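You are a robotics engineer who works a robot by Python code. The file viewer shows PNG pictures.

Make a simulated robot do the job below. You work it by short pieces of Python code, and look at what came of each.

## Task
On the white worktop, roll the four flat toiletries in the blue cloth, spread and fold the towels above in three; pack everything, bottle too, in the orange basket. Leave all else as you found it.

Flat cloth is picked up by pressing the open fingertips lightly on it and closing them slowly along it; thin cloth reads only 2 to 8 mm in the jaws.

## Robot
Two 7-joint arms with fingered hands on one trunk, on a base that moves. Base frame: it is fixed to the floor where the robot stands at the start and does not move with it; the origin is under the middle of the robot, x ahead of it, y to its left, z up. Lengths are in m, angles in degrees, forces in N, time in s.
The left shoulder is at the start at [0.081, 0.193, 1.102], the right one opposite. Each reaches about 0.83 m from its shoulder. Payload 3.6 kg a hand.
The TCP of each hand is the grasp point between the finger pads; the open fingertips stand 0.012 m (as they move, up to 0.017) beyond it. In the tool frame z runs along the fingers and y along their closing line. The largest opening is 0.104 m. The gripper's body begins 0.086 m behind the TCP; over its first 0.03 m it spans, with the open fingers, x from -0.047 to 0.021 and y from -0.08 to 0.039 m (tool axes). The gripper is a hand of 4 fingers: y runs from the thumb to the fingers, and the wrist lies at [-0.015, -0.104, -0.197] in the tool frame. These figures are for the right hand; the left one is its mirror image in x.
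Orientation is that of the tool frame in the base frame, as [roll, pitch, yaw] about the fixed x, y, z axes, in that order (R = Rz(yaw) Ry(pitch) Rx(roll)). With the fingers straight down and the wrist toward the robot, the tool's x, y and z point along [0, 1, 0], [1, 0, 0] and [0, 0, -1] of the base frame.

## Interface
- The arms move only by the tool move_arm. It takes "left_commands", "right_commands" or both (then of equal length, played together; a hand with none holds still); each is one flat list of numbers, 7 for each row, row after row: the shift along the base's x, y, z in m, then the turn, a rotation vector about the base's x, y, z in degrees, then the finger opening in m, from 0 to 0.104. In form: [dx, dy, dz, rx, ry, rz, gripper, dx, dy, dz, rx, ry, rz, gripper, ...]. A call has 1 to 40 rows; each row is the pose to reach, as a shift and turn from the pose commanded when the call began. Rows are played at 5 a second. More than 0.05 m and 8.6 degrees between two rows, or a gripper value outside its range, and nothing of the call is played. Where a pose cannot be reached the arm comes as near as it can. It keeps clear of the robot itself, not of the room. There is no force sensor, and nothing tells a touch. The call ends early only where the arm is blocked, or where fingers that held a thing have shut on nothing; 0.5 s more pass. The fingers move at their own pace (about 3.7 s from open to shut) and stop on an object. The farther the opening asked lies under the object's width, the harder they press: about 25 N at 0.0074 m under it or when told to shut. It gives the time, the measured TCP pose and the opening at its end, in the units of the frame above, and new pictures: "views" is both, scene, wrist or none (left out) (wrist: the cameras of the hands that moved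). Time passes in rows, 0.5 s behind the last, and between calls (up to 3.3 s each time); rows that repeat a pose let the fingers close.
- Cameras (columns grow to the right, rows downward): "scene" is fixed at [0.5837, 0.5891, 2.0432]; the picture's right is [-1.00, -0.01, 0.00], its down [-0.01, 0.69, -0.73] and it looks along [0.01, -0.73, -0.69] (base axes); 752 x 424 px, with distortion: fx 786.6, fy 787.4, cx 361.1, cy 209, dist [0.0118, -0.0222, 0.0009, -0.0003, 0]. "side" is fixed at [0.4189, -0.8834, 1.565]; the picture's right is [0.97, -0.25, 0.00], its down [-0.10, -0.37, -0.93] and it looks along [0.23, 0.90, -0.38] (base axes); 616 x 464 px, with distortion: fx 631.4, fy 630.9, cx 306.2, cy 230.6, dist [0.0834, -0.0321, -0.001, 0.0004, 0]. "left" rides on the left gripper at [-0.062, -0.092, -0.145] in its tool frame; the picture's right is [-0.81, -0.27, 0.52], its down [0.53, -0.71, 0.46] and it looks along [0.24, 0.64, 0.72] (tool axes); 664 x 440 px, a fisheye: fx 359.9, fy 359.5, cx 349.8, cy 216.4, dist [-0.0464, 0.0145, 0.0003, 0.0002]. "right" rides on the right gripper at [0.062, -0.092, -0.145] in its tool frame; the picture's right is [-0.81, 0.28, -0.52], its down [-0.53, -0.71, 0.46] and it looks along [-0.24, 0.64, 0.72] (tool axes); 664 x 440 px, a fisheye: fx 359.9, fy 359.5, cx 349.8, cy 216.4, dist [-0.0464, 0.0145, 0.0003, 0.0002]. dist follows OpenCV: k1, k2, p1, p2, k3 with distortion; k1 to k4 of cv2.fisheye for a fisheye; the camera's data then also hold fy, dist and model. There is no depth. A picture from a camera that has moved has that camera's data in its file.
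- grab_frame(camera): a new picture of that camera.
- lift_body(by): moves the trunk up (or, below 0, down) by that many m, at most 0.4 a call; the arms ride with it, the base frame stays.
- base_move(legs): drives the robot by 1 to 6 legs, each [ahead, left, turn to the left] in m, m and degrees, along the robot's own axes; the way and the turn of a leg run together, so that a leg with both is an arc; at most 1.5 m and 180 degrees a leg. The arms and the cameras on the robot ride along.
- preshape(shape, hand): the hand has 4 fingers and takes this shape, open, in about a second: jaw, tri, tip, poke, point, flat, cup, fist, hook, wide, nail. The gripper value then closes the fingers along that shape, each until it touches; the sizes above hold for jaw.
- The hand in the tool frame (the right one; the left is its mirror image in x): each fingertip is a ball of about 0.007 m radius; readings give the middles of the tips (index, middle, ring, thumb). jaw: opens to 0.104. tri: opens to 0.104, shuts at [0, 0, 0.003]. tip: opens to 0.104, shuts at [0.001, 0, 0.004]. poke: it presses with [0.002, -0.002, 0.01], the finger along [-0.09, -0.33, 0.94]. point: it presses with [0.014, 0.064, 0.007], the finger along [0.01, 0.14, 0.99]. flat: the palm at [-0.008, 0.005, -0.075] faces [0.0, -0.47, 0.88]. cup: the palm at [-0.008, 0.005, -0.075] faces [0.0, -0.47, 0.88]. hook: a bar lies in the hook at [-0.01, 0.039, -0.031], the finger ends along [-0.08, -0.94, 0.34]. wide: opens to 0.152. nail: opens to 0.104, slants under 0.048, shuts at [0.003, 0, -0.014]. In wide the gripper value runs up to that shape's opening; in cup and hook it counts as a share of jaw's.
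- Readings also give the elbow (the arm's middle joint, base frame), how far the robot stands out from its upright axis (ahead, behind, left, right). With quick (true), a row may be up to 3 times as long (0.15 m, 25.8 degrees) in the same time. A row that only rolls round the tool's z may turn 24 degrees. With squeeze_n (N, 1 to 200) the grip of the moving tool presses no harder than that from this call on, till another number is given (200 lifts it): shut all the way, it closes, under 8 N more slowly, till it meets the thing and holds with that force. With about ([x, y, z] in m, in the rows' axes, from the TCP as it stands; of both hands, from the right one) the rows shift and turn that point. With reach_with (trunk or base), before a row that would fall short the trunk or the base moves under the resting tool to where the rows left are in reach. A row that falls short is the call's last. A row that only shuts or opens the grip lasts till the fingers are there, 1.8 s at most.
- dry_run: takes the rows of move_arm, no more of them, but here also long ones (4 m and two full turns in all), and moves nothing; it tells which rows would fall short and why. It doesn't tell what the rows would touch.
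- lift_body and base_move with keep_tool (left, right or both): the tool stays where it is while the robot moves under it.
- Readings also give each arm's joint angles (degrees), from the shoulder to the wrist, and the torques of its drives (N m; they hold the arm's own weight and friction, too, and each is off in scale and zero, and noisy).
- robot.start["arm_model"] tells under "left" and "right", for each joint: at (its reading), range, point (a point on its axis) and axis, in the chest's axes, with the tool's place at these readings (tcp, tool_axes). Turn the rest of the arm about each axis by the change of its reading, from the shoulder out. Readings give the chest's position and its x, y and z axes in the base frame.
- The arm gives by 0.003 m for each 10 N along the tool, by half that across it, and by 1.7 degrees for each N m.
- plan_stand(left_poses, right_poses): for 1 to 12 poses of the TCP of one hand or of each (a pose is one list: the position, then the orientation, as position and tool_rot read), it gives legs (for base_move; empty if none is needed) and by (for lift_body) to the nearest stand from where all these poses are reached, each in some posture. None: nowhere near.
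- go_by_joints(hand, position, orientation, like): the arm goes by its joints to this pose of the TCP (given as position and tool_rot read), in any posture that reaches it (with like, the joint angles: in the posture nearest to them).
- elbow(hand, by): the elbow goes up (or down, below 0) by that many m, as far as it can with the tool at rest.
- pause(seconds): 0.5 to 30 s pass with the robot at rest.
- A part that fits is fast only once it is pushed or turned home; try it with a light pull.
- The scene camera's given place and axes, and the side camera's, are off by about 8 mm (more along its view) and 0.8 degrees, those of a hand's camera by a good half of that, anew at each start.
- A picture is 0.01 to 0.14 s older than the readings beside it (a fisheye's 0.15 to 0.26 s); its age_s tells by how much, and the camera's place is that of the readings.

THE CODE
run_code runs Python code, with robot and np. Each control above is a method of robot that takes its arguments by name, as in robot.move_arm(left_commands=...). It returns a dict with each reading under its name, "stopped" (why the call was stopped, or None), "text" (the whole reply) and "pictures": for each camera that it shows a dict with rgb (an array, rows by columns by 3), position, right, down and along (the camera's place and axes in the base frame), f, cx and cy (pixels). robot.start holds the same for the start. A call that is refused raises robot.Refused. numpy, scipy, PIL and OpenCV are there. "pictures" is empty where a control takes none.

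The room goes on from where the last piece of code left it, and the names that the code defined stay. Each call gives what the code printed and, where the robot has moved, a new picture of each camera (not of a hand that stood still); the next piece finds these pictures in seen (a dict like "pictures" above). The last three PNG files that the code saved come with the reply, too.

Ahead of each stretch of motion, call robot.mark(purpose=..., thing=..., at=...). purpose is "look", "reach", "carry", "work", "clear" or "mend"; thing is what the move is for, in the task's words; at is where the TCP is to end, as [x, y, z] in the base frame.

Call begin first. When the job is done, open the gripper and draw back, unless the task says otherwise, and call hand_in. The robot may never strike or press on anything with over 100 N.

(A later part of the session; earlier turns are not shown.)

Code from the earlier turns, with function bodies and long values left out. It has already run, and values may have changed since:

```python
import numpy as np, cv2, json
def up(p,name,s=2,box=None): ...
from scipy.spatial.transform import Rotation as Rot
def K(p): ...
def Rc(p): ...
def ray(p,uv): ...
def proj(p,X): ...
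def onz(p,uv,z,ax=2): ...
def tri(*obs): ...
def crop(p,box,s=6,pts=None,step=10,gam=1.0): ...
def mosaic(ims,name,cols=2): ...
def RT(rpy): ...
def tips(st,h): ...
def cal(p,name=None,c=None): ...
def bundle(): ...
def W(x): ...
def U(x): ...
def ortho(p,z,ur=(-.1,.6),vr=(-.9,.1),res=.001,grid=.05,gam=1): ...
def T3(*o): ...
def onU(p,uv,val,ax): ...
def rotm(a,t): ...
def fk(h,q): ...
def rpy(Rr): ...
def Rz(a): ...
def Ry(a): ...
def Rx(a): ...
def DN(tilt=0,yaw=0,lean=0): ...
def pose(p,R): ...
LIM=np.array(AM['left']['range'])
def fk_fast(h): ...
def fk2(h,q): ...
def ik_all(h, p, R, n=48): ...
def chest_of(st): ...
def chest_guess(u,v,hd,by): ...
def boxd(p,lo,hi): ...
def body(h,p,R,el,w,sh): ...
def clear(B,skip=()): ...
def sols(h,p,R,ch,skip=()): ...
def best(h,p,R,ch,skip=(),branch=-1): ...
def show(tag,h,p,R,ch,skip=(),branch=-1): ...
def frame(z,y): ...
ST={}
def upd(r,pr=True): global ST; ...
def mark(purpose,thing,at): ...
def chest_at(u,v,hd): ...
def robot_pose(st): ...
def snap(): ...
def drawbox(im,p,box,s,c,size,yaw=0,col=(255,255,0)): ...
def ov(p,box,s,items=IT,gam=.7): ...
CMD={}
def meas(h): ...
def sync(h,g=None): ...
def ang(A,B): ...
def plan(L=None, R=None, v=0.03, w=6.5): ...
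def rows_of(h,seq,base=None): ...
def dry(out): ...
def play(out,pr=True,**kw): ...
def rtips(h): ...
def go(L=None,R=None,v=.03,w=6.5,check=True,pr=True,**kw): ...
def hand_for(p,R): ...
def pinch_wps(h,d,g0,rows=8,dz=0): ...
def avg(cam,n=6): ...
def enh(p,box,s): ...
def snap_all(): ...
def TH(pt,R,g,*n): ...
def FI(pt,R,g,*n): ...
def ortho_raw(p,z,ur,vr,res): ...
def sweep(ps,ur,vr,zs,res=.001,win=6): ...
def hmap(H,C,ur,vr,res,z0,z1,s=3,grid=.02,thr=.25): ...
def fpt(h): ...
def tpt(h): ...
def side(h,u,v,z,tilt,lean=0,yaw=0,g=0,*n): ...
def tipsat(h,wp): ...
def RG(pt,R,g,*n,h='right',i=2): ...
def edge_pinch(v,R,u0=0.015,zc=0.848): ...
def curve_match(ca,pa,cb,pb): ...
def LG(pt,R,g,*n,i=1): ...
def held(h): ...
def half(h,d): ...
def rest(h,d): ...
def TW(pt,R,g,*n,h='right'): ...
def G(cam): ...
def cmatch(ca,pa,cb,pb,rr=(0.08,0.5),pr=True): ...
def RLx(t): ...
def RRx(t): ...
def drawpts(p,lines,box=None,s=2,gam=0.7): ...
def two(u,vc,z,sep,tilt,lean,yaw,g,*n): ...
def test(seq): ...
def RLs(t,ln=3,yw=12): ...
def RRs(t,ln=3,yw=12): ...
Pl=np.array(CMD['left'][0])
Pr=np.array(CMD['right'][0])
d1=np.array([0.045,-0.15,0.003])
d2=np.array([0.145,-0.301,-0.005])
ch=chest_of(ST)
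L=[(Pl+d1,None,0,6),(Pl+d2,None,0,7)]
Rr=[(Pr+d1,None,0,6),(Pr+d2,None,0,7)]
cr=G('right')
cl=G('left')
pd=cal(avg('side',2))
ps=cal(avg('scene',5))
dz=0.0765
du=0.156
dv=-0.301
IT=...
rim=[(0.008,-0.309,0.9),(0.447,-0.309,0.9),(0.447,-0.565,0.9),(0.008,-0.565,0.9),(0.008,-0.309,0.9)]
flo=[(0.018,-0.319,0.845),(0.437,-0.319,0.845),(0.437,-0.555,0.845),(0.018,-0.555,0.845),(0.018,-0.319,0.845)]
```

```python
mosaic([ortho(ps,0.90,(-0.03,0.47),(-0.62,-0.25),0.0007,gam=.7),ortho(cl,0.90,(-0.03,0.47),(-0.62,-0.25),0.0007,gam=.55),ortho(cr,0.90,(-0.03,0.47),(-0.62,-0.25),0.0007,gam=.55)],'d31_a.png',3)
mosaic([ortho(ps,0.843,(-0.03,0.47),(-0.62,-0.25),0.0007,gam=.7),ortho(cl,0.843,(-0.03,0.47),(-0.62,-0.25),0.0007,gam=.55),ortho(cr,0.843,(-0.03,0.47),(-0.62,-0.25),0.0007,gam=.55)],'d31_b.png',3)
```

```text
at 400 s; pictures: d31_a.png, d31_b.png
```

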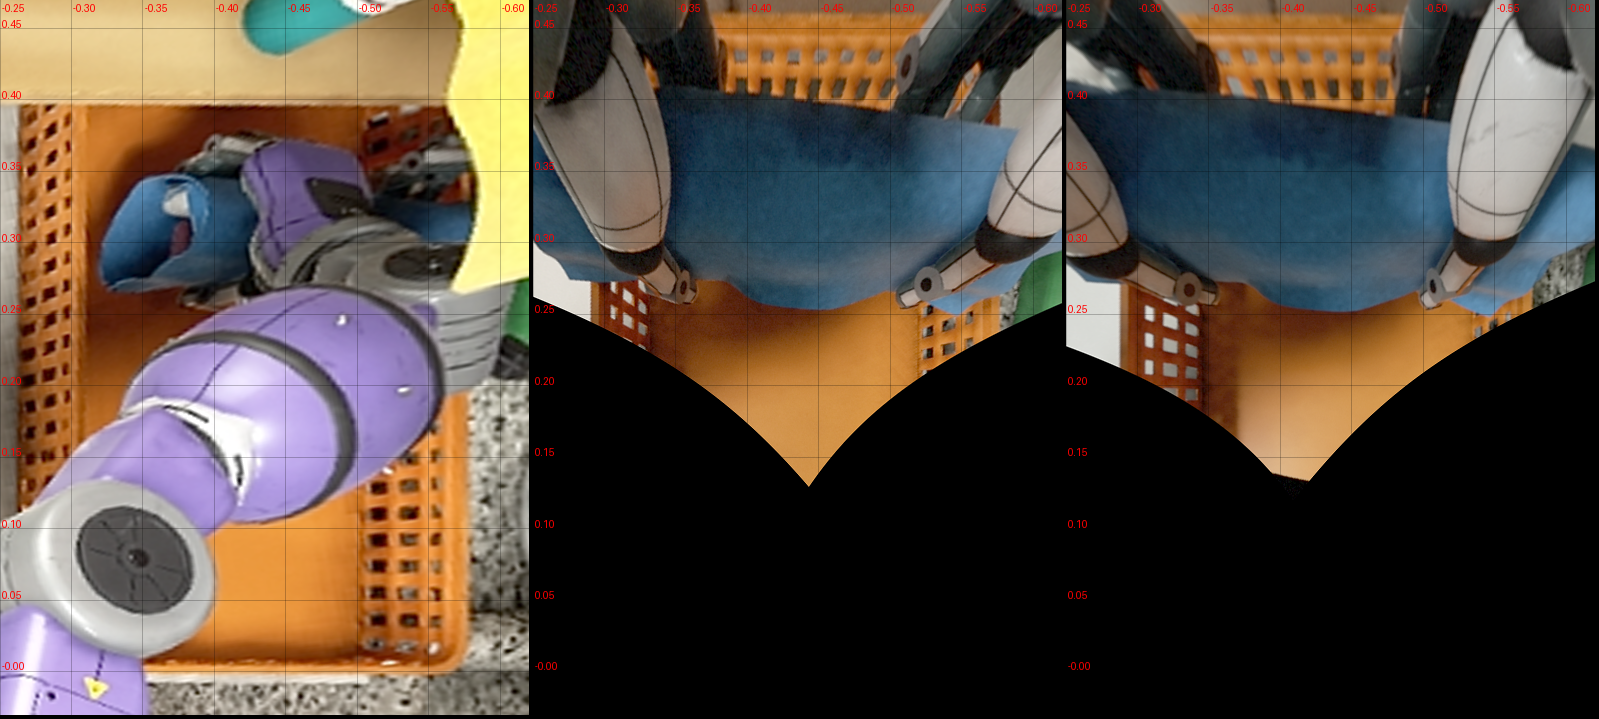

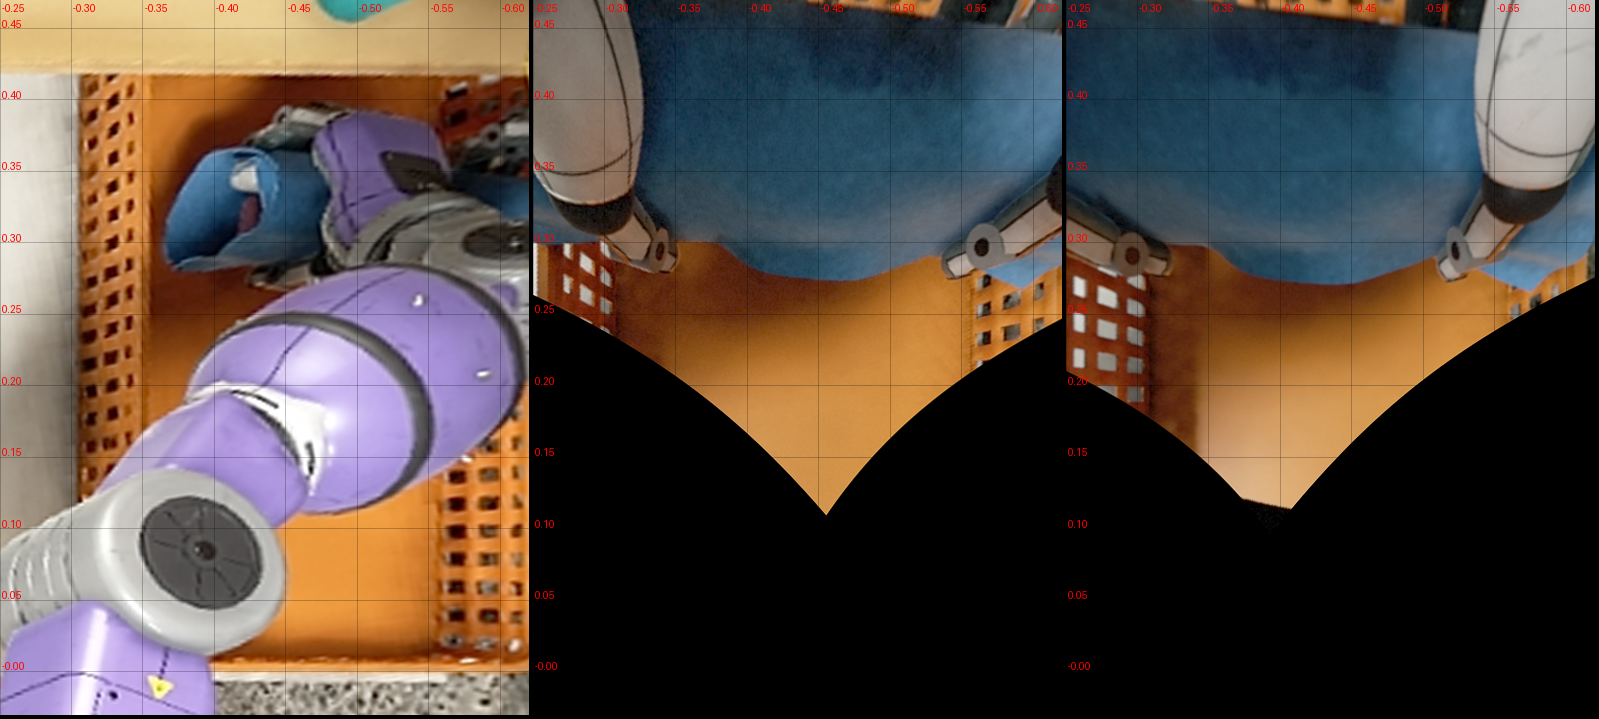

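```python
Pl=np.array(CMD['left'][0]); Pr=np.array(CMD['right'][0])
d1=np.array([0.0,0.001,-0.035]); d2=np.array([-0.002,0.0025,-0.0725])
L=[(Pl+d1,None,0,4),(Pl+d2,None,0,6)]; Rr=[(Pr+d1,None,0,4),(Pr+d2,None,0,6)]
print(L[-1][0],Rr[-1][0])
go(L,Rr,squeeze_n=12)
print(rtips('left'),rtips('right'))
cr=G('right'); cl=G('left'); ps=cal(avg('scene',2))
```

```text
[ 0.2905 -0.3665  0.858 ] [ 0.295  -0.4915  0.858 ]
left joints allow a turn about the tool's z of : [30.0, 0.0]
right joints allow a turn about the tool's z of : [0.0, 0.0]
left [ 0.2904 -0.3668  0.858 ] z [ 0.   -0.06 -1.  ] y [ 0.98 -0.2   0.01] open 0.0539 q [84, -20, -93, 32, 41, -48, 62] el [ 0.01 -0.11  1.14]
right [ 0.2956 -0.4916  0.8576] z [ 0.01  0.06 -1.  ] y [0.98 0.21 0.02] open 0.0534 q [77, 54, -80, 72, 75, -32, 9] el [-0.07 -0.6   1.16]
[[ 0.3257 -0.3789  0.8551]
 [ 0.3245 -0.3625  0.8534]
 [ 0.3236 -0.3467  0.8569]
 [ 0.2551 -0.3617  0.8547]] [[ 0.3221 -0.4798  0.8543]
 [ 0.3208 -0.4972  0.8533]
 [ 0.3191 -0.5141  0.8564]
 [ 0.2513 -0.4973  0.8543]]
scene 1.2788915094339623
at 403 s; pictures: scene, right, left, side
```

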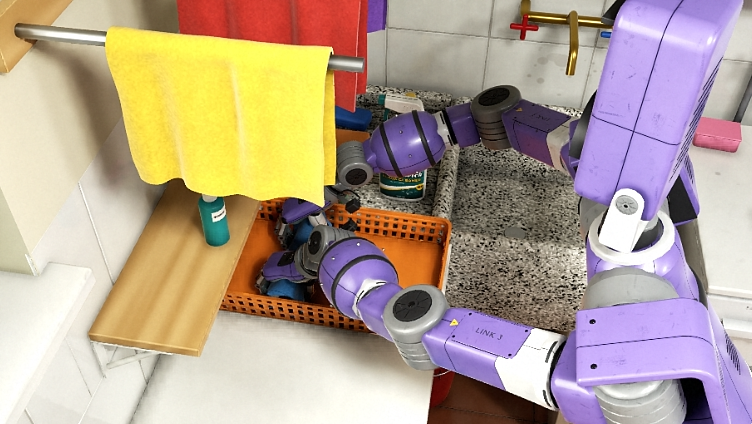

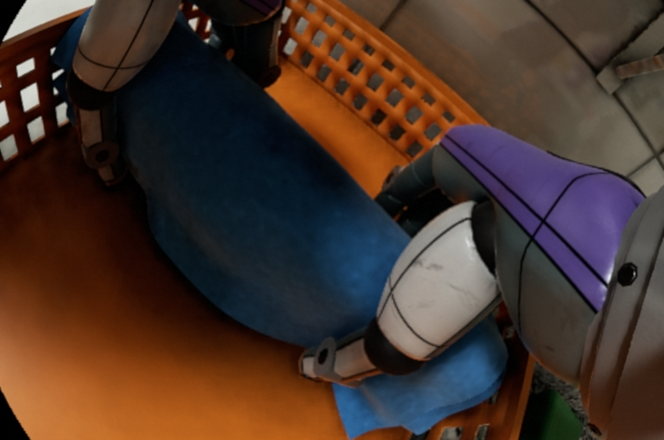

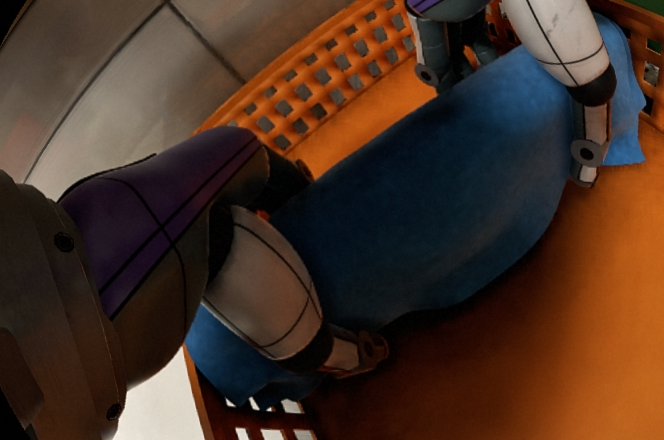

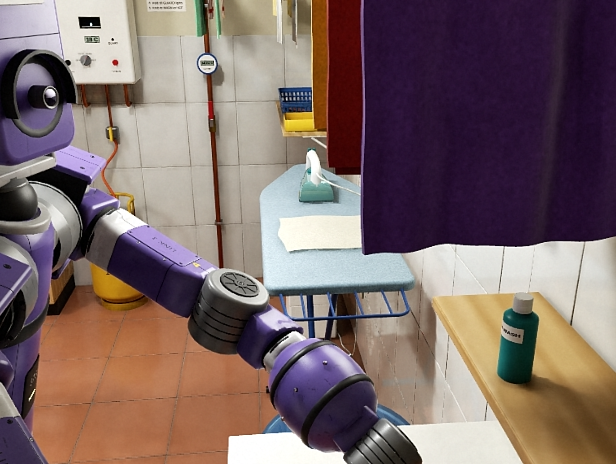

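```python
Pl=np.array(CMD['left'][0]); Pr=np.array(CMD['right'][0])
d0=np.array([-0.002,0,-0.002])
mark('clear','roll (blue cloth with toiletries)',(0.27,-0.485,0.94))
L=[(Pl+d0,None,0,1),(Pl+d0,None,0.066,1),(Pl+d0+[0,0,0.001],None,0.092,5),(Pl+d0+[0,0,0.04],None,0.092,3),(Pl+[-0.02,0.012,0.082],None,0.092,2)]
Rr=[(Pr+d0,None,0,1),(Pr+d0,None,0.066,1),(Pr+d0+[-0.005,0,0.001],None,0.092,5),(Pr+d0+[-0.005,0,0.04],None,0.092,3),(Pr+[-0.025,0.008,0.082],None,0.092,2)]
go(L,Rr)
cr=G('right'); cl=G('left'); ps=cal(avg('scene',2))
mosaic([crop(ps,(215,200,345,320),6,gam=.6)],'d32_a.png',2)
```

```text
left joints allow a turn about the tool's z of : [70.0, -30.0]
right joints allow a turn about the tool's z of : [90.0, -80.0]
left [ 0.2704 -0.3544  0.9396] z [ 0.01 -0.06 -1.  ] y [ 0.98 -0.21  0.02] open 0.0896 q [93, -8, -92, 61, 42, -63, 70] el [ 0.05 -0.05  1.18]
right [ 0.2697 -0.4831  0.9401] z [ 0.01  0.05 -1.  ] y [0.98 0.21 0.02] open 0.094 q [82, 63, -78, 89, 70, -42, 19] el [-0.1  -0.63  1.19]
scene 1.278786966412418
at 407 s; pictures: scene, right, left, side, d32_a.png
```

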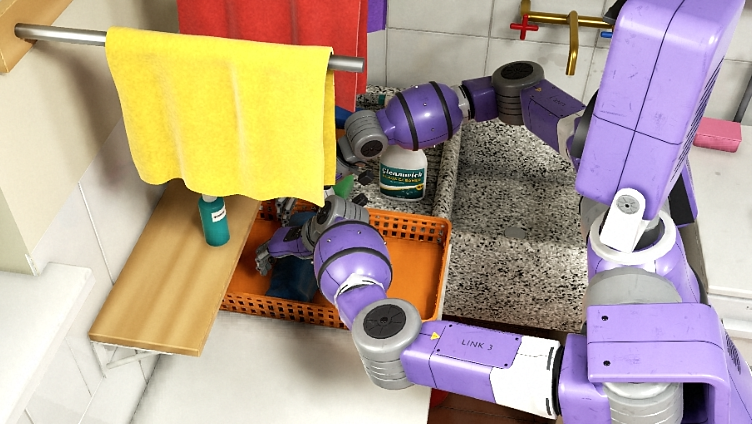

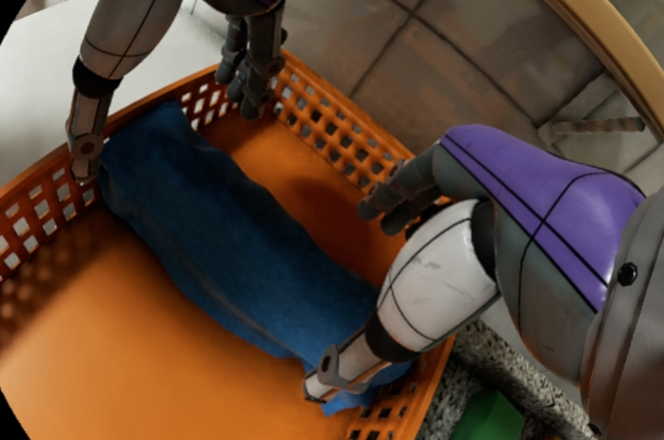

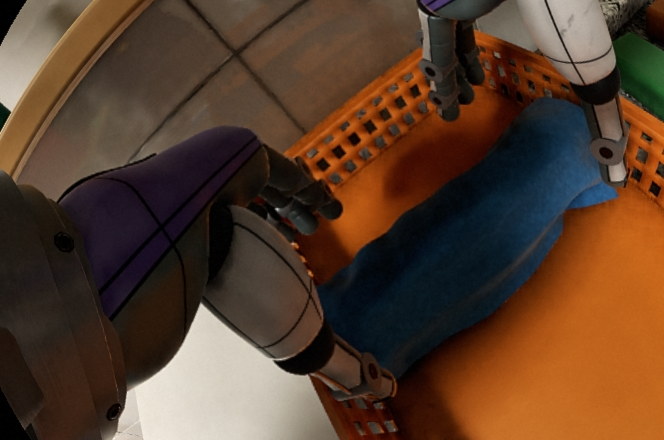

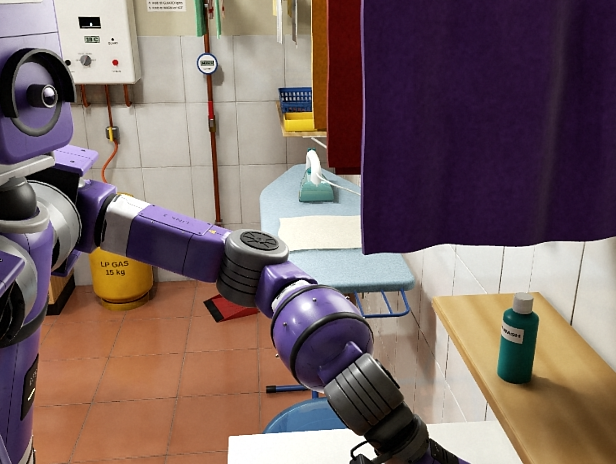

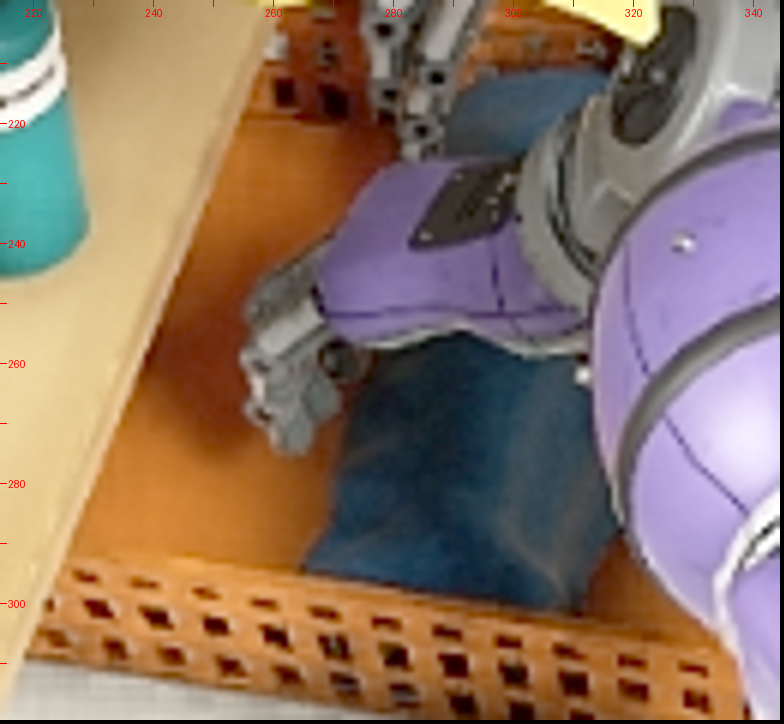

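```python
def Rzy(z,y):
    z=np.array(z,float); z/=np.linalg.norm(z); y=np.array(y,float); y-=z*(y@z); y/=np.linalg.norm(y); return np.c_[np.cross(y,z),y,z]
def HS(a,yaw=0,roll=0):
    # fingers pointing forward, raised by a; thumb on the left; roll about tool z
    R=Rzy((np.cos(np.radians(a)),0,np.sin(np.radians(a))),(0,-1,0))
    return Rot.from_euler('z',yaw,degrees=True).as_matrix()@R@Rot.from_euler('z',roll,degrees=True).as_matrix()
print(np.round(DN(0,0,0),2),np.round(DN(90,0,0),2),np.round(HS(0),2)); print(LIM)
ch=chest_of(ST)
for name,v0 in (('yellow',-0.109),('red',-0.297),('purple',-0.487)):
    for a in (45,60,75):
        s=''
        for h,u in (('left',0.17),('right',0.335)):
            S=sols(h,(u,v0,1.408),HS(a),ch)
            if not S: s+=' %s none'%h; continue
            for br in (-1,1):
                Sb=[x for x in S if x['q'][5]*br>0]
                if Sb:
                    b=max(Sb,key=lambda x:min(x['m'],25)+300*min(x['c'],.04))
                    s+=' | %s m%d c%.3f %s q%s el%s'%(h[0],b['m'],b['c'],b['k'],np.round(b['q']).astype(int).tolist(),np.round(b['el'],2).tolist())
        print(name,a,s)
```

```text
[[ 0.  1.  0.]
 [ 1.  0.  0.]
 [ 0.  0. -1.]] [[ 0.  0.  1.]
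 [ 1.  0.  0.]
 [ 0.  1. -0.]] [[ 0.  0.  1.]
 [ 0. -1.  0.]
 [ 1.  0.  0.]]
[[ -66.  170.]
 [ -23.  147.]
 [-147.  147.]
 [   2.  144.]
 [-164.  164.]
 [-115.  115.]
 [-172.  172.]]
yellow 45  | l m5 c0.004 yel q[47, -5, -4, 139, 47, -49, -133] el[-0.07, -0.01, 1.0] | l m5 c0.004 yel q[47, -5, -4, 139, -133, 49, 47] el[-0.07, -0.01, 1.0] | r m6 c0.012 yel q[109, -17, -91, 46, -35, -106, -159] el[0.04, -0.24, 1.26] | r m6 c0.012 yel q[109, -17, -91, 46, 145, 106, 21] el[0.04, -0.24, 1.26]
yellow 60  | l m13 c0.009 yel q[47, 15, -15, 131, 72, -17, -156] el[-0.07, 0.1, 1.01] | l m13 c0.009 yel q[44, -4, -4, 131, -105, 37, 11] el[-0.08, -0.0, 0.99] right none
yellow 75  | l m24 c0.018 yel q[46, 2, -7, 120, 114, -34, 147] el[-0.07, 0.03, 1.0] | l m24 c0.018 yel q[46, 2, -7, 120, -66, 34, -33] el[-0.07, 0.03, 1.0] right none
red 45  | l m22 c0.004 red q[67, 0, -49, 122, -20, -36, -71] el[0.0, 0.0, 1.07] | l m19 c0.004 red q[94, 16, -73, 122, 145, 53, 152] el[0.06, 0.08, 1.19] | r m7 c0.012 red q[104, 20, -84, 85, -42, -105, -165] el[0.05, -0.44, 1.24] | r m27 c0.012 red q[85, 13, -55, 85, 115, 88, 3] el[0.04, -0.41, 1.15]
red 60  | l m25 c0.009 red q[64, 2, -48, 115, -43, -16, -58] el[-0.01, 0.02, 1.05] | l m25 c0.009 red q[64, 2, -48, 115, 137, 16, 122] el[-0.01, 0.02, 1.05] | r m17 c0.022 red q[93, 13, -70, 70, -67, -96, -154] el[0.05, -0.4, 1.19] | r m27 c0.022 red q[85, 9, -56, 70, 101, 88, 23] el[0.05, -0.38, 1.15]
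red 75  | l m29 c0.018 red q[69, 7, -52, 105, -125, -16, 20] el[0.01, 0.04, 1.07] | l m25 c0.018 red q[64, 3, -47, 105, 34, 12, -142] el[-0.01, 0.02, 1.06] | r m22 c0.010 bottle q[90, 1, -55, 48, -90, -92, -134] el[0.05, -0.34, 1.18] | r m22 c0.010 bottle q[90, 1, -55, 48, 90, 92, 46] el[0.05, -0.34, 1.18]
purple 45  | l m6 c0.004 pur q[114, -17, -91, 83, -36, -62, -7] el[0.04, -0.09, 1.29] | l m5 c0.004 pur q[104, -17, -83, 83, 138, 56, 164] el[0.04, -0.1, 1.24] | r m21 c0.012 pur q[110, 47, -92, 93, -34, -93, -149] el[-0.01, -0.57, 1.26] | r m25 c0.012 pur q[63, 3, 1, 93, 98, 36, -6] el[-0.01, -0.38, 1.06]
purple 60  | l m6 c0.009 pur q[105, -17, -90, 76, -61, -54, -3] el[0.04, -0.09, 1.24] | l m3 c0.009 pur q[87, -20, -71, 76, 102, 36, 167] el[0.02, -0.11, 1.16] | r m25 c0.022 pur q[67, 3, 0, 80, -114, -41, -146] el[0.0, -0.38, 1.07] | r m25 c0.022 pur q[67, 3, 0, 80, 66, 41, 34] el[0.0, -0.38, 1.07]
purple 75  | l m4 c0.018 pur q[103, -18, -91, 65, -85, -53, 9] el[0.04, -0.1, 1.23] | l m3 c0.018 pur q[115, -20, -107, 65, 112, 65, -168] el[0.04, -0.11, 1.28] | r m25 c0.026 pur q[74, 2, 0, 60, -133, -57, -117] el[0.03, -0.37, 1.11] | r m25 c0.026 pur q[74, 2, 0, 60, 47, 57, 63] el[0.03, -0.37, 1.11]
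at 407 s; pictures: none, as the robot has not moved
```

```python
def RY(a): return Rot.from_euler('y',a,degrees=True).as_matrix()
def GR(far,a,t):
    return RY(90-a)@DN(t,90 if far=='right' else -90,0)
print(np.round(GR('right',45,180),2),np.round(HS(45),2))
def tst(L,R):
    out=plan(L,R,v=0.047,w=8); t=dry(out)
    return t.split('left fingertips')[0].replace('\n',' ')[:420]
v0=-0.075
for tf,af,tn,an in [(150,55,150,45),(150,60,165,45),(140,60,170,40),(165,55,180,35),(135,60,160,55)]:
    Rf=GR('left',af,tf); Rn=GR('left',an,tn)
    pf=np.array([0.335,v0,1.405]); pn=np.array([0.165,v0,1.405])
    L=[((0.2,-0.05,1.05),DN(50,-20,0),0.03),((0.25,-0.02,1.25),DN(105,-35,0),0.03),(pf-0.05*Rf[:,2],Rf,0.03),(pf,Rf,0.03)]
    Rr=[((0.2,-0.35,1.05),DN(50,10,0),0.03),((0.15,-0.25,1.22),DN(105,0,0),0.03),(pn-0.05*Rn[:,2],Rn,0.03),(pn,Rn,0.03)]
    print((tf,af,tn,an),tst(L,Rr))
```

```text
[[-0.71  0.    0.71]
 [ 0.   -1.    0.  ]
 [ 0.71  0.    0.71]] [[-0.71  0.    0.71]
 [ 0.   -1.    0.  ]
 [ 0.71  0.    0.71]]
(150, 55, 150, 45) every row is in reach 
(150, 60, 165, 45) every row is in reach 
(140, 60, 170, 40) every row is in reach 
(165, 55, 180, 35) every row is in reach 
(135, 60, 160, 55) every row is in reach
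at 407 s; pictures: scene, side
```

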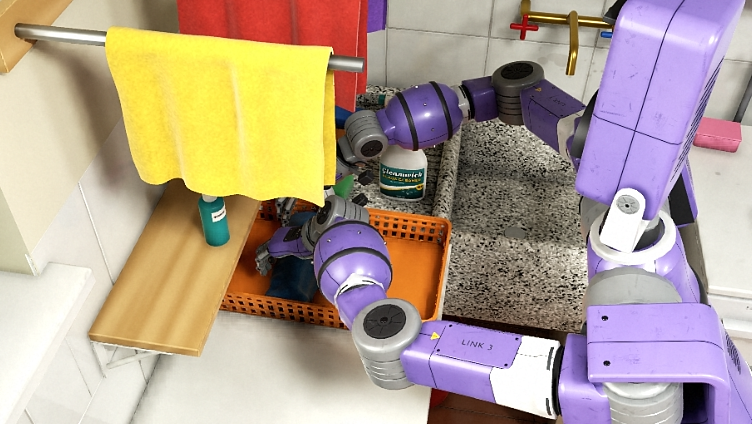

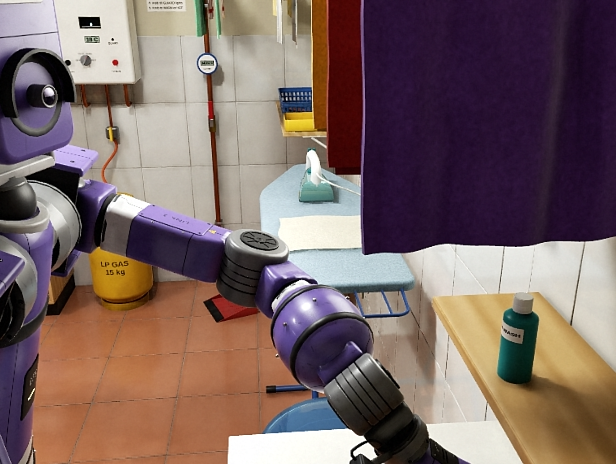

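```python
def seq(far,v0,tf,af,tn,an,uf=0.335,un=0.165,vc=None,turn=True,ue=0.13):
    Rf=GR(far,af,tf); Rn=GR(far,an,tn); s=1 if far=='left' else -1
    pf=np.array([uf,v0,1.405]); pn=np.array([un,v0,1.405])
    vc=v0 if vc is None else vc
    F=[((0.2,(-0.25+v0)/2+s*0.11,1.05),DN(50,-s*15,0),0.03),((0.25,v0+s*0.06,1.25),DN(105,-s*35,0),0.03),(pf-0.05*Rf[:,2],Rf,0.03),(pf,Rf,0.03)]
    N=[((0.2,(-0.25+v0)/2-s*0.13,1.05),DN(50,s*10,0),0.03),((0.15,v0-s*0.14,1.22),DN(105,0,0),0.03),(pn-0.05*Rn[:,2],Rn,0.03),(pn,Rn,0.03)]
    if turn:
        F+=[((0.26,(v0+vc)/2+s*0.06,1.385),RY(15)@DN(135,-s*50,0),0),((ue,vc+s*0.085,1.37),DN(110,-s*8,0),0)]
        N+=[((0.145,(v0+vc)/2-s*0.06,1.385),RY(20)@DN(140,-s*40,0),0),((ue,vc-s*0.085,1.37),DN(110,s*8,0),0)]
    return (F,N) if far=='left' else (N,F)
for far,v0,vc in (('left',-0.075,-0.10),('right',-0.297,-0.25),('right',-0.487,-0.38)):
    for c in [(150,90,150,90),(150,75,160,70),(150,70,165,60),(150,60,165,50)]:
        print(far,v0,c,tst(*seq(far,v0,*c,vc=vc)))
```

```text
left -0.075 (150, 90, 150, 90) left hand would fall short: row 24, 25, 26, 27, 28, 29, 40 (row 24: the arm would meet the other arm; short by 0.004 m and 2.0 degrees; the last pose is in reach with the trunk moved by 0.05 m; with reach_with the robot looks for a place from which the rows are in reach) right hand would fall short: row 27 (row 27: the arm would meet the other arm; short by 0.015 m and 9.0 degrees; another posture of the arm reaches 
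left -0.075 (150, 75, 160, 70) left hand would fall short: row 40 (row 40: joint 4 at its end (1 is at the shoulder); short by 0.004 m and 3.0 degrees; the last pose is in reach with the trunk moved by 0.05 m; with reach_with the robot looks for a place from which the rows are in reach) 
left -0.075 (150, 70, 165, 60) left hand would fall short: row 40 (row 40: joint 4 at its end (1 is at the shoulder); short by 0.004 m and 3.0 degrees; the last pose is in reach with the trunk moved by 0.05 m; with reach_with the robot looks for a place from which the rows are in reach) 
left -0.075 (150, 60, 165, 50) left hand would fall short: row 40 (row 40: joint 4 at its end (1 is at the shoulder); short by 0.004 m and 3.0 degrees; the last pose is in reach with the trunk moved by 0.05 m; with reach_with the robot looks for a place from which the rows are in reach) 
right -0.297 (150, 90, 150, 90) right hand would fall short: row 26, 27 (row 26: the arm is stretched; short by 0.012 m and 5.0 degrees; the last pose is in reach with the trunk moved by 0.05 m; with reach_with the robot looks for a place from which the rows are in reach) 
right -0.297 (150, 75, 160, 70) every row is in reach 
right -0.297 (150, 70, 165, 60) every row is in reach 
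right -0.297 (150, 60, 165, 50) every row is in reach 
right -0.487 (150, 90, 150, 90) left hand would fall short: row 17, 18, 19, 20, 21, 22, 23, 24, 25, 26, 27, 28, 29, 30, 31, 32, 33 (row 17: joint 2 at its end (1 is at the shoulder); short by 0.015 m and 6.0 degrees; another posture of the arm reaches the last pose; with reach_with the robot looks for a place from which the rows are in reach) right hand would fall short: row 22, 23, 24, 25, 26, 27, 28, 29, 30 (row 22: the arm is stretched; short by
right -0.487 (150, 75, 160, 70) left hand would fall short: row 19, 20, 21, 22, 23, 24, 25, 26, 27, 28, 29, 30, 31, 32 (row 19: joint 2 at its end (1 is at the shoulder); short by 0.012 m and 5.0 degrees; another posture of the arm reaches the last pose; with reach_with the robot looks for a place from which the rows are in reach) right hand would fall short: row 25 (row 25: the arm would meet the other arm; short by 0.014 m and 5.0 degrees; anothe
right -0.487 (150, 70, 165, 60) left hand would fall short: row 20, 21, 22, 23, 24, 25, 26, 27, 28, 29, 30, 31 (row 20: joint 2 at its end (1 is at the shoulder); short by 0.007 m and 3.0 degrees; another posture of the arm reaches the last pose; with reach_with the robot looks for a place from which the rows are in reach) right hand would fall short: row 26 (row 26: the arm would meet the other arm; short by 0.018 m and 0.0 degrees; another postur
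right -0.487 (150, 60, 165, 50) left hand would fall short: row 21, 22, 23, 24, 25, 26, 27, 28, 29, 30 (row 21: joint 2 at its end (1 is at the shoulder); short by 0.031 m and 14.0 degrees; another posture of the arm reaches the last pose; with reach_with the robot looks for a place from which the rows are in reach)
at 407 s; pictures: scene, side
```

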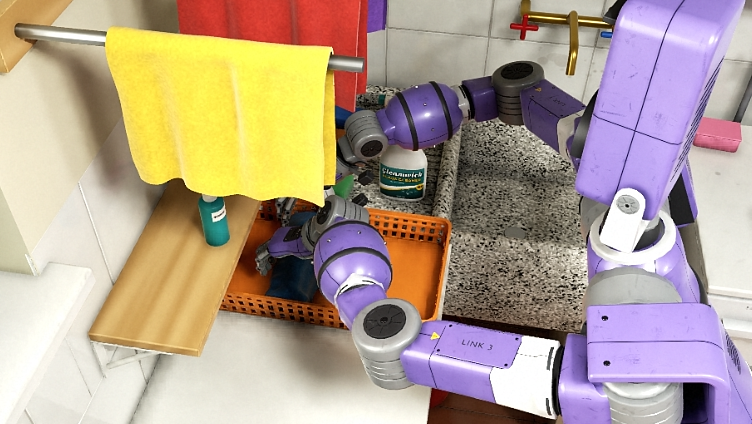

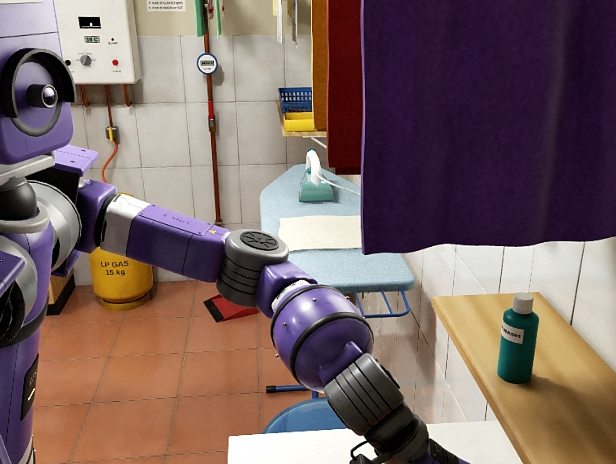

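```python
cr=G('right'); cl=G('left'); ps=cal(avg('scene',2))
mosaic([ortho(cl,0.865,(0.18,0.47),(-0.60,-0.27),0.0007,gam=.55),ortho(cr,0.865,(0.18,0.47),(-0.60,-0.27),0.0007,gam=.55),ortho(ps,0.865,(0.18,0.47),(-0.60,-0.27),0.0007,gam=.6)],'d33_a.png',3)
Rb=HS(-30,20)
pb=np.array([0.368,-0.2535,1.18])
Rr=[((0.22,-0.43,1.0),Rot.from_matrix([CMD['right'][1],Rb]).mean([0.7,0.3]).as_matrix(),0.085),((0.235,-0.33,1.16),Rot.from_matrix([CMD['right'][1],Rb]).mean([0.1,0.9]).as_matrix(),0.075),(pb-0.075*Rb[:,2],Rb,0.075)]
L=[((0.2,-0.22,1.0),DN(22,-15,-2),0.07),((0.2,-0.05,1.10),DN(60,-22,0),0.05),((0.21,0.02,1.2),DN(85,-30,0),0.035)]
print(tst(L,Rr)); print(tst(L+[None],Rr+[(pb,Rb,0.075)]))
out=plan(L,Rr,v=0.035,w=7)
for i in range(0,len(out['right']),2):
    s=''
    for h in ('left','right'):
        b=best(h,out[h][i][0],out[h][i][1],ch); s+=' %s %s c%.3f %s'%(h,np.round(out[h][i][0],2),b['c'],b['k']) if b else ' none'
    print(i,s)
```

```text
scene 1.2708814231232437
every row is in reach 
every row is in reach 
0  left [ 0.26 -0.34  0.94] c0.062 shelf right [ 0.26 -0.48  0.94] c0.060 shelf
2  left [ 0.22 -0.28  0.97] c0.088 shelf right [ 0.24 -0.46  0.97] c0.073 shelf
4  left [ 0.2  -0.22  1.  ] c0.116 shelf right [ 0.22 -0.43  1.  ] c0.088 shelf
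6  left [ 0.2  -0.18  1.02] c0.124 shelf right [ 0.22 -0.41  1.03] c0.093 basket
8  left [ 0.2  -0.15  1.04] c0.132 shelf right [ 0.22 -0.39  1.06] c0.094 basket
10  left [ 0.2  -0.11  1.05] c0.139 shelf right [ 0.23 -0.37  1.09] c0.093 basket
12  left [ 0.2  -0.08  1.07] c0.147 shelf right [ 0.23 -0.35  1.13] c0.086 basket
14  left [ 0.2  -0.05  1.1 ] c0.156 shelf right [ 0.24 -0.33  1.16] c0.075 red
16  left [ 0.2  -0.01  1.16] c0.180 shelf right [ 0.27 -0.3   1.2 ] c0.041 red
18  left [0.21 0.02 1.2 ] c0.155 table right [ 0.31 -0.28  1.22] c0.038 red
at 407 s; pictures: scene, side, d33_a.png
```

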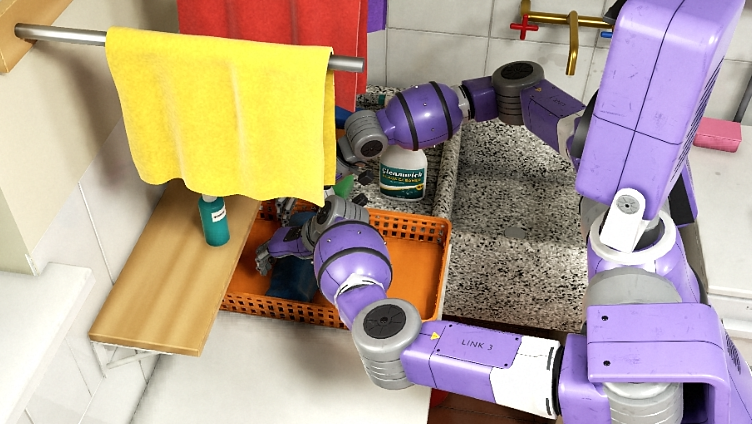

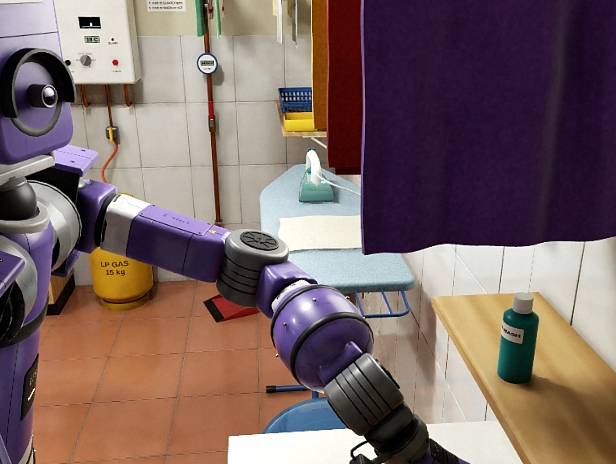

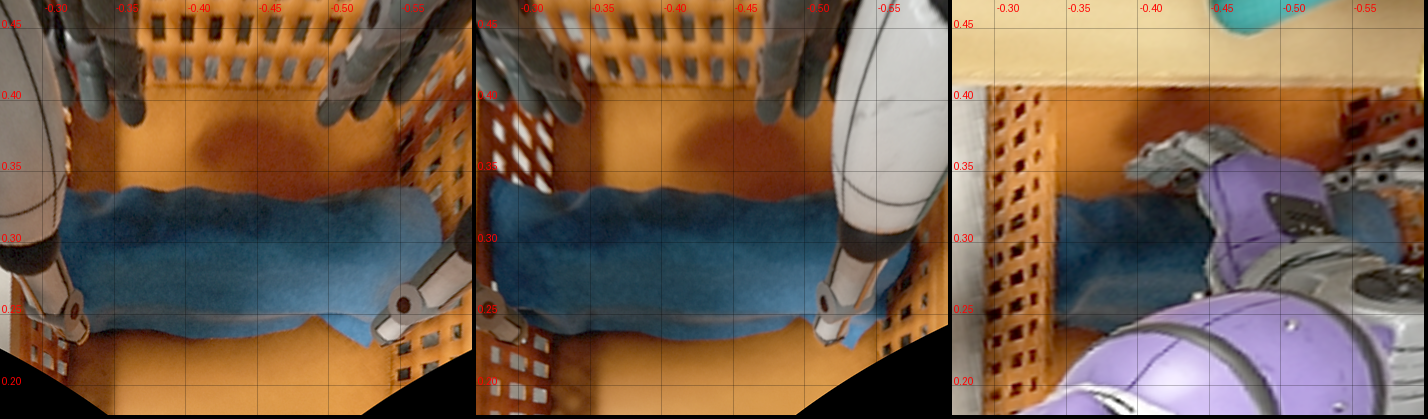

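```python
mark('reach','bottle',pb)
go(L,Rr,v=0.035,w=7)
cr=G('right'); cl=G('left'); ps=cal(avg('scene',1))
def cyl(c,r,z0,z1):
    a=np.linspace(0,2*np.pi,17)
    return [np.c_[c[0]+r*np.cos(a),c[1]+r*np.sin(a),np.full(17,z)] for z in (z0,z1)]
ln=cyl((0.366,-0.254),0.02,1.11,1.195)+cyl((0.366,-0.254),0.012,1.205,1.221)
mosaic([drawpts(cr,ln,(150,100,500,400),2.2,0.7),drawpts(cl,ln,None,1.2,0.7)],'d34_a.png',2)
```

```text
stopped : None
text : time: 411.0
left_position: [0.7251, -0.0126, 1.2]
left_tool_rot: [95.3, 0.0, 50.2]
left_opening: 0.0357
left_shape: jaw
left_fingertips: [[-0.0058, 0.0238, 0.0037], [0.0114, 0.0247, 0.0037], [0.0278, 0.0244, 0.0008], [0.0001, -0.0243, 0.003]]
left_joint angles: [87.9, 77.3, -97.6, 123.1, -88.8, -55.3, 156.9]
left_joint torques: [9.58, 3.87, 6.64, 1.91, 0.04, -0.7, 0.04]
left_elbow: [0.419, 0.348, 1.222]
right_position: [0.7704, -0.3204, 1.2172]
right_tool_rot: [-180.0, -59.8, 10.4]
right_opening: 0.0771
right_shape: jaw
right_fingertips: [[0.0063, 0.0444, 0.0034], [-0.0112, 0.0446, 0.0042], [-0.0273, 0.0456, 0.0], [-0.0002, -0.0449, 0.0031]]
right_joint angles: [89.7, 29.0, -59.7, 114.5, 11.1, -108.4, 140.4]
right_joint torques: [14.05, 2.13, 6.3, 1.65, -0.97, 0.3, -0.12]
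right_elbow: [0.457, -0.485, 1.183]
left joints allow a turn about the tool's z of: [80.0, -80.0]
right joints allow a turn about the tool's z of: [30.0, -360.0]
trunk travel left (down, up): [-0.484, 0.052]
robot x, y, heading: [0.2058, -0.1139, -10.0]
stands out: [0.63, 0.26, 0.56, 0.39]
chest position: [0.2248, -0.1154, 1.2658]
chest axes: [[0.9348, -0.169, -0.3125], [0.1779, 0.9841, 0.0], [0.3075, -0.0556, 0.9499]]
time : 411.0
left_position : [0.7251, -0.0126, 1.2]
left_tool_rot : [95.3, 0.0, 50.2]
left_opening : 0.0357
left_shape : jaw
left_fingertips : [[-0.0058, 0.0238, 0.0037], [0.0114, 0.0247, 0.0037], [0.0278, 0.0244, 0.0008], [0.0001, -0.0243, 0.003]]
left_joint angles : [87.9, 77.3, -97.6, 123.1, -88.8, -55.3, 156.9]
left_joint torques : [9.58, 3.87, 6.64, 1.91, 0.04, -0.7, 0.04]
left_elbow : [0.419, 0.348, 1.222]
right_position : [0.7704, -0.3204, 1.2172]
right_tool_rot : [-180.0, -59.8, 10.4]
right_opening : 0.0771
right_shape : jaw
right_fingertips : [[0.0063, 0.0444, 0.0034], [-0.0112, 0.0446, 0.0042], [-0.0273, 0.0456, 0.0], [-0.0002, -0.0449, 0.0031]]
right_joint angles : [89.7, 29.0, -59.7, 114.5, 11.1, -108.4, 140.4]
right_joint torques : [14.05, 2.13, 6.3, 1.65, -0.97, 0.3, -0.12]
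right_elbow : [0.457, -0.485, 1.183]
left joints allow a turn about the tool's z of : [80.0, -80.0]
right joints allow a turn about the tool's z of : [30.0, -360.0]
trunk travel left (down, up) : [-0.484, 0.052]
robot x, y, heading : [0.2058, -0.1139, -10.0]
stands out : [0.63, 0.26, 0.56, 0.39]
chest position : [0.2248, -0.1154, 1.2658]
chest axes : [[0.9348, -0.169, -0.3125], [0.1779, 0.9841, 0.0], [0.3075, -0.0556, 0.9499]]
left [0.2105 0.02   1.2   ] z [ 0.86 -0.5  -0.09] y [ 0.08 -0.05  1.  ] open 0.0357 q [88, 77, -98, 123, -89, -55, 157] el [-0.15  0.32  1.22]
right [ 0.3075 -0.2756  1.2172] z [ 0.81  0.3  -0.5 ] y [ 0.35 -0.94 -0.  ] open 0.0771 q [90, 29, -60, 114, 11, -108, 140] el [ 0.03 -0.49  1.18]
scene 0.0
at 411 s; pictures: scene, right, left, side, d34_a.png
```

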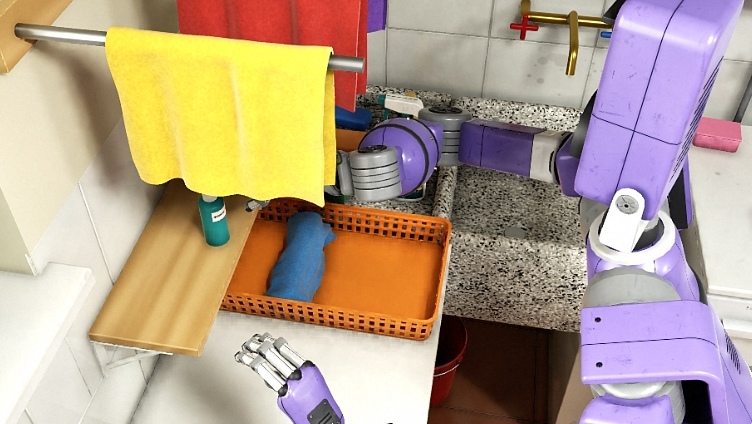

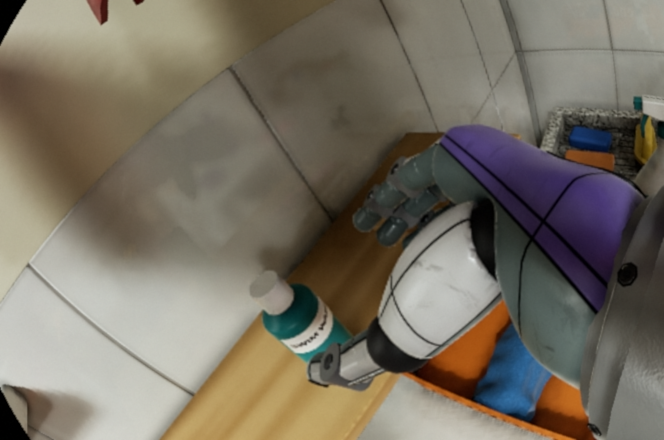

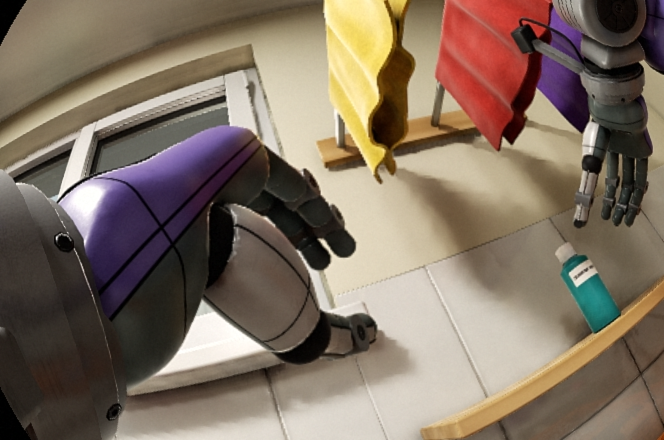

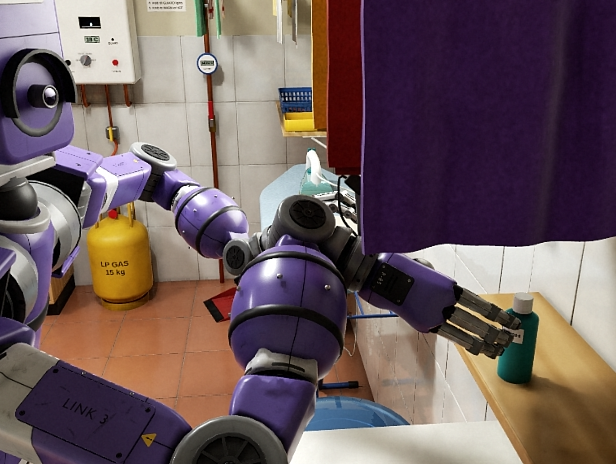

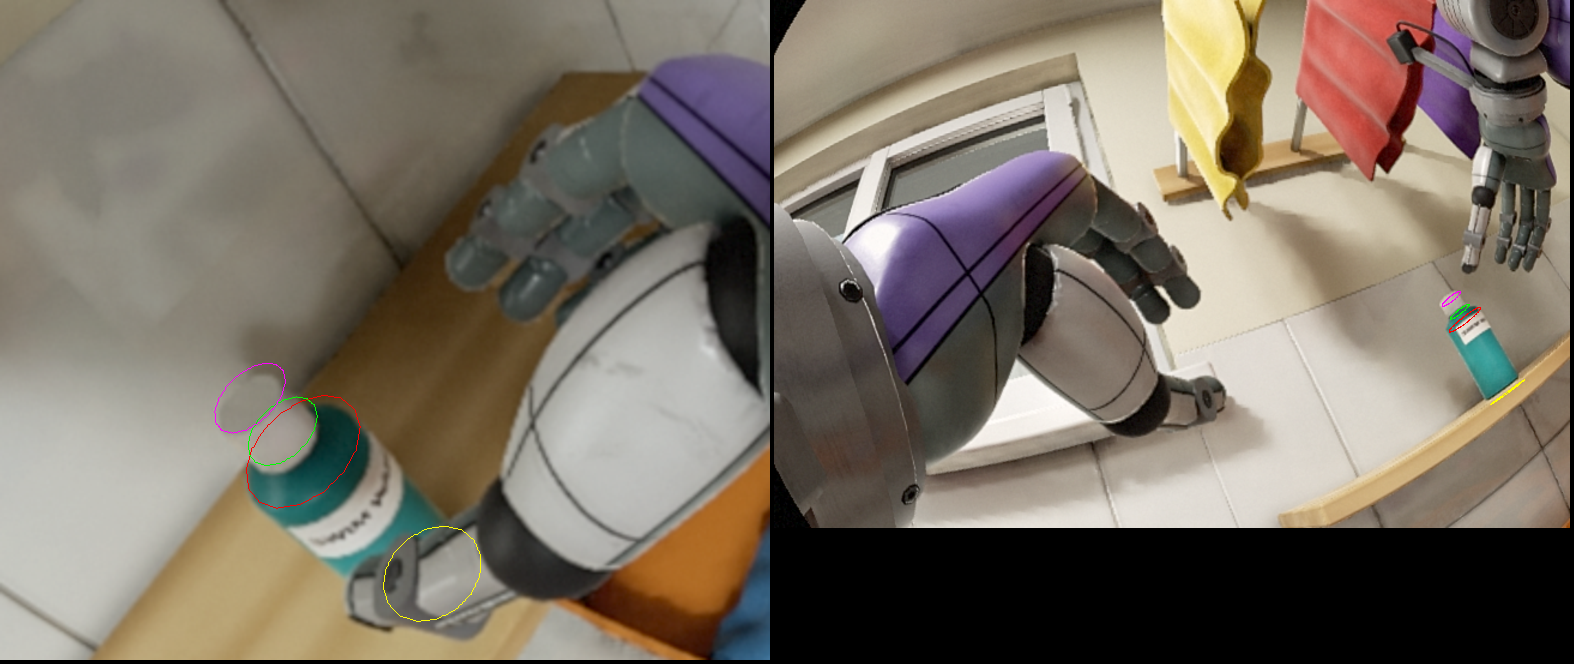

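```python
VIEWS=[('left',cl),('scene',ps)]   # kept for the towel model
pb=np.array([0.3675,-0.2535,1.175])
go(None,[(pb-0.03*Rb[:,2],Rb,0.07,2),(pb,Rb,0.058,3),(pb,Rb,0.0,1)],squeeze_n=10,pr=False)
print(np.round(rtips('right'),4),ST['right_opening'])
```

```text
stopped : None
text : time: 413.9
left_position: [0.725, -0.0128, 1.1997]
left_tool_rot: [95.3, 0.1, 50.3]
left_opening: 0.0357
left_shape: jaw
left_fingertips: [[-0.0058, 0.0238, 0.0037], [0.0113, 0.0243, 0.0034], [0.0278, 0.0244, 0.0008], [0.0001, -0.0243, 0.003]]
left_joint angles: [87.9, 77.2, -97.7, 123.2, -88.6, -55.4, 156.7]
left_joint torques: [10.03, 4.26, 6.74, 1.83, -0.02, -0.6, 0.08]
left_elbow: [0.419, 0.348, 1.222]
right_position: [0.8334, -0.3084, 1.1753]
right_tool_rot: [180.0, -59.9, 10.5]
right_opening: 0.0325
right_shape: jaw
right_fingertips: [[0.0061, 0.0221, 0.0041], [-0.0103, 0.0229, 0.0042], [-0.0274, 0.0197, 0.0001], [0.001, -0.0268, 0.004]]
right_joint angles: [88.4, 23.1, -63.8, 98.6, 6.4, -96.7, 142.0]
right_joint torques: [15.13, 0.91, 6.29, 2.28, -0.93, 0.13, -0.1]
right_elbow: [0.471, -0.456, 1.171]
right joints allow a turn about the tool's z of: [70.0, -360.0]
trunk travel left (down, up): [-0.484, 0.052]
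robot x, y, heading: [0.2058, -0.1139, -10.0]
stands out: [0.68, 0.26, 0.56, 0.36]
chest position: [0.2248, -0.1154, 1.2659]
chest axes: [[0.9349, -0.169, -0.3122], [0.1778, 0.9841, 0.0], [0.3072, -0.0555, 0.95]]
time : 413.9
left_position : [0.725, -0.0128, 1.1997]
left_tool_rot : [95.3, 0.1, 50.3]
left_opening : 0.0357
left_shape : jaw
left_fingertips : [[-0.0058, 0.0238, 0.0037], [0.0113, 0.0243, 0.0034], [0.0278, 0.0244, 0.0008], [0.0001, -0.0243, 0.003]]
left_joint angles : [87.9, 77.2, -97.7, 123.2, -88.6, -55.4, 156.7]
left_joint torques : [10.03, 4.26, 6.74, 1.83, -0.02, -0.6, 0.08]
left_elbow : [0.419, 0.348, 1.222]
right_position : [0.8334, -0.3084, 1.1753]
right_tool_rot : [180.0, -59.9, 10.5]
right_opening : 0.0325
right_shape : jaw
right_fingertips : [[0.0061, 0.0221, 0.0041], [-0.0103, 0.0229, 0.0042], [-0.0274, 0.0197, 0.0001], [0.001, -0.0268, 0.004]]
right_joint angles : [88.4, 23.1, -63.8, 98.6, 6.4, -96.7, 142.0]
right_joint torques : [15.13, 0.91, 6.29, 2.28, -0.93, 0.13, -0.1]
right_elbow : [0.471, -0.456, 1.171]
right joints allow a turn about the tool's z of : [70.0, -360.0]
trunk travel left (down, up) : [-0.484, 0.052]
robot x, y, heading : [0.2058, -0.1139, -10.0]
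stands out : [0.68, 0.26, 0.56, 0.36]
chest position : [0.2248, -0.1154, 1.2659]
chest axes : [[0.9349, -0.169, -0.3122], [0.1778, 0.9841, 0.0], [0.3072, -0.0555, 0.95]]
[[ 0.3814 -0.2715  1.1785]
 [ 0.374  -0.275   1.1643]
 [ 0.3616 -0.2762  1.1515]
 [ 0.362  -0.2265  1.1742]] 0.0325
at 414 s; pictures: scene, right, side
```

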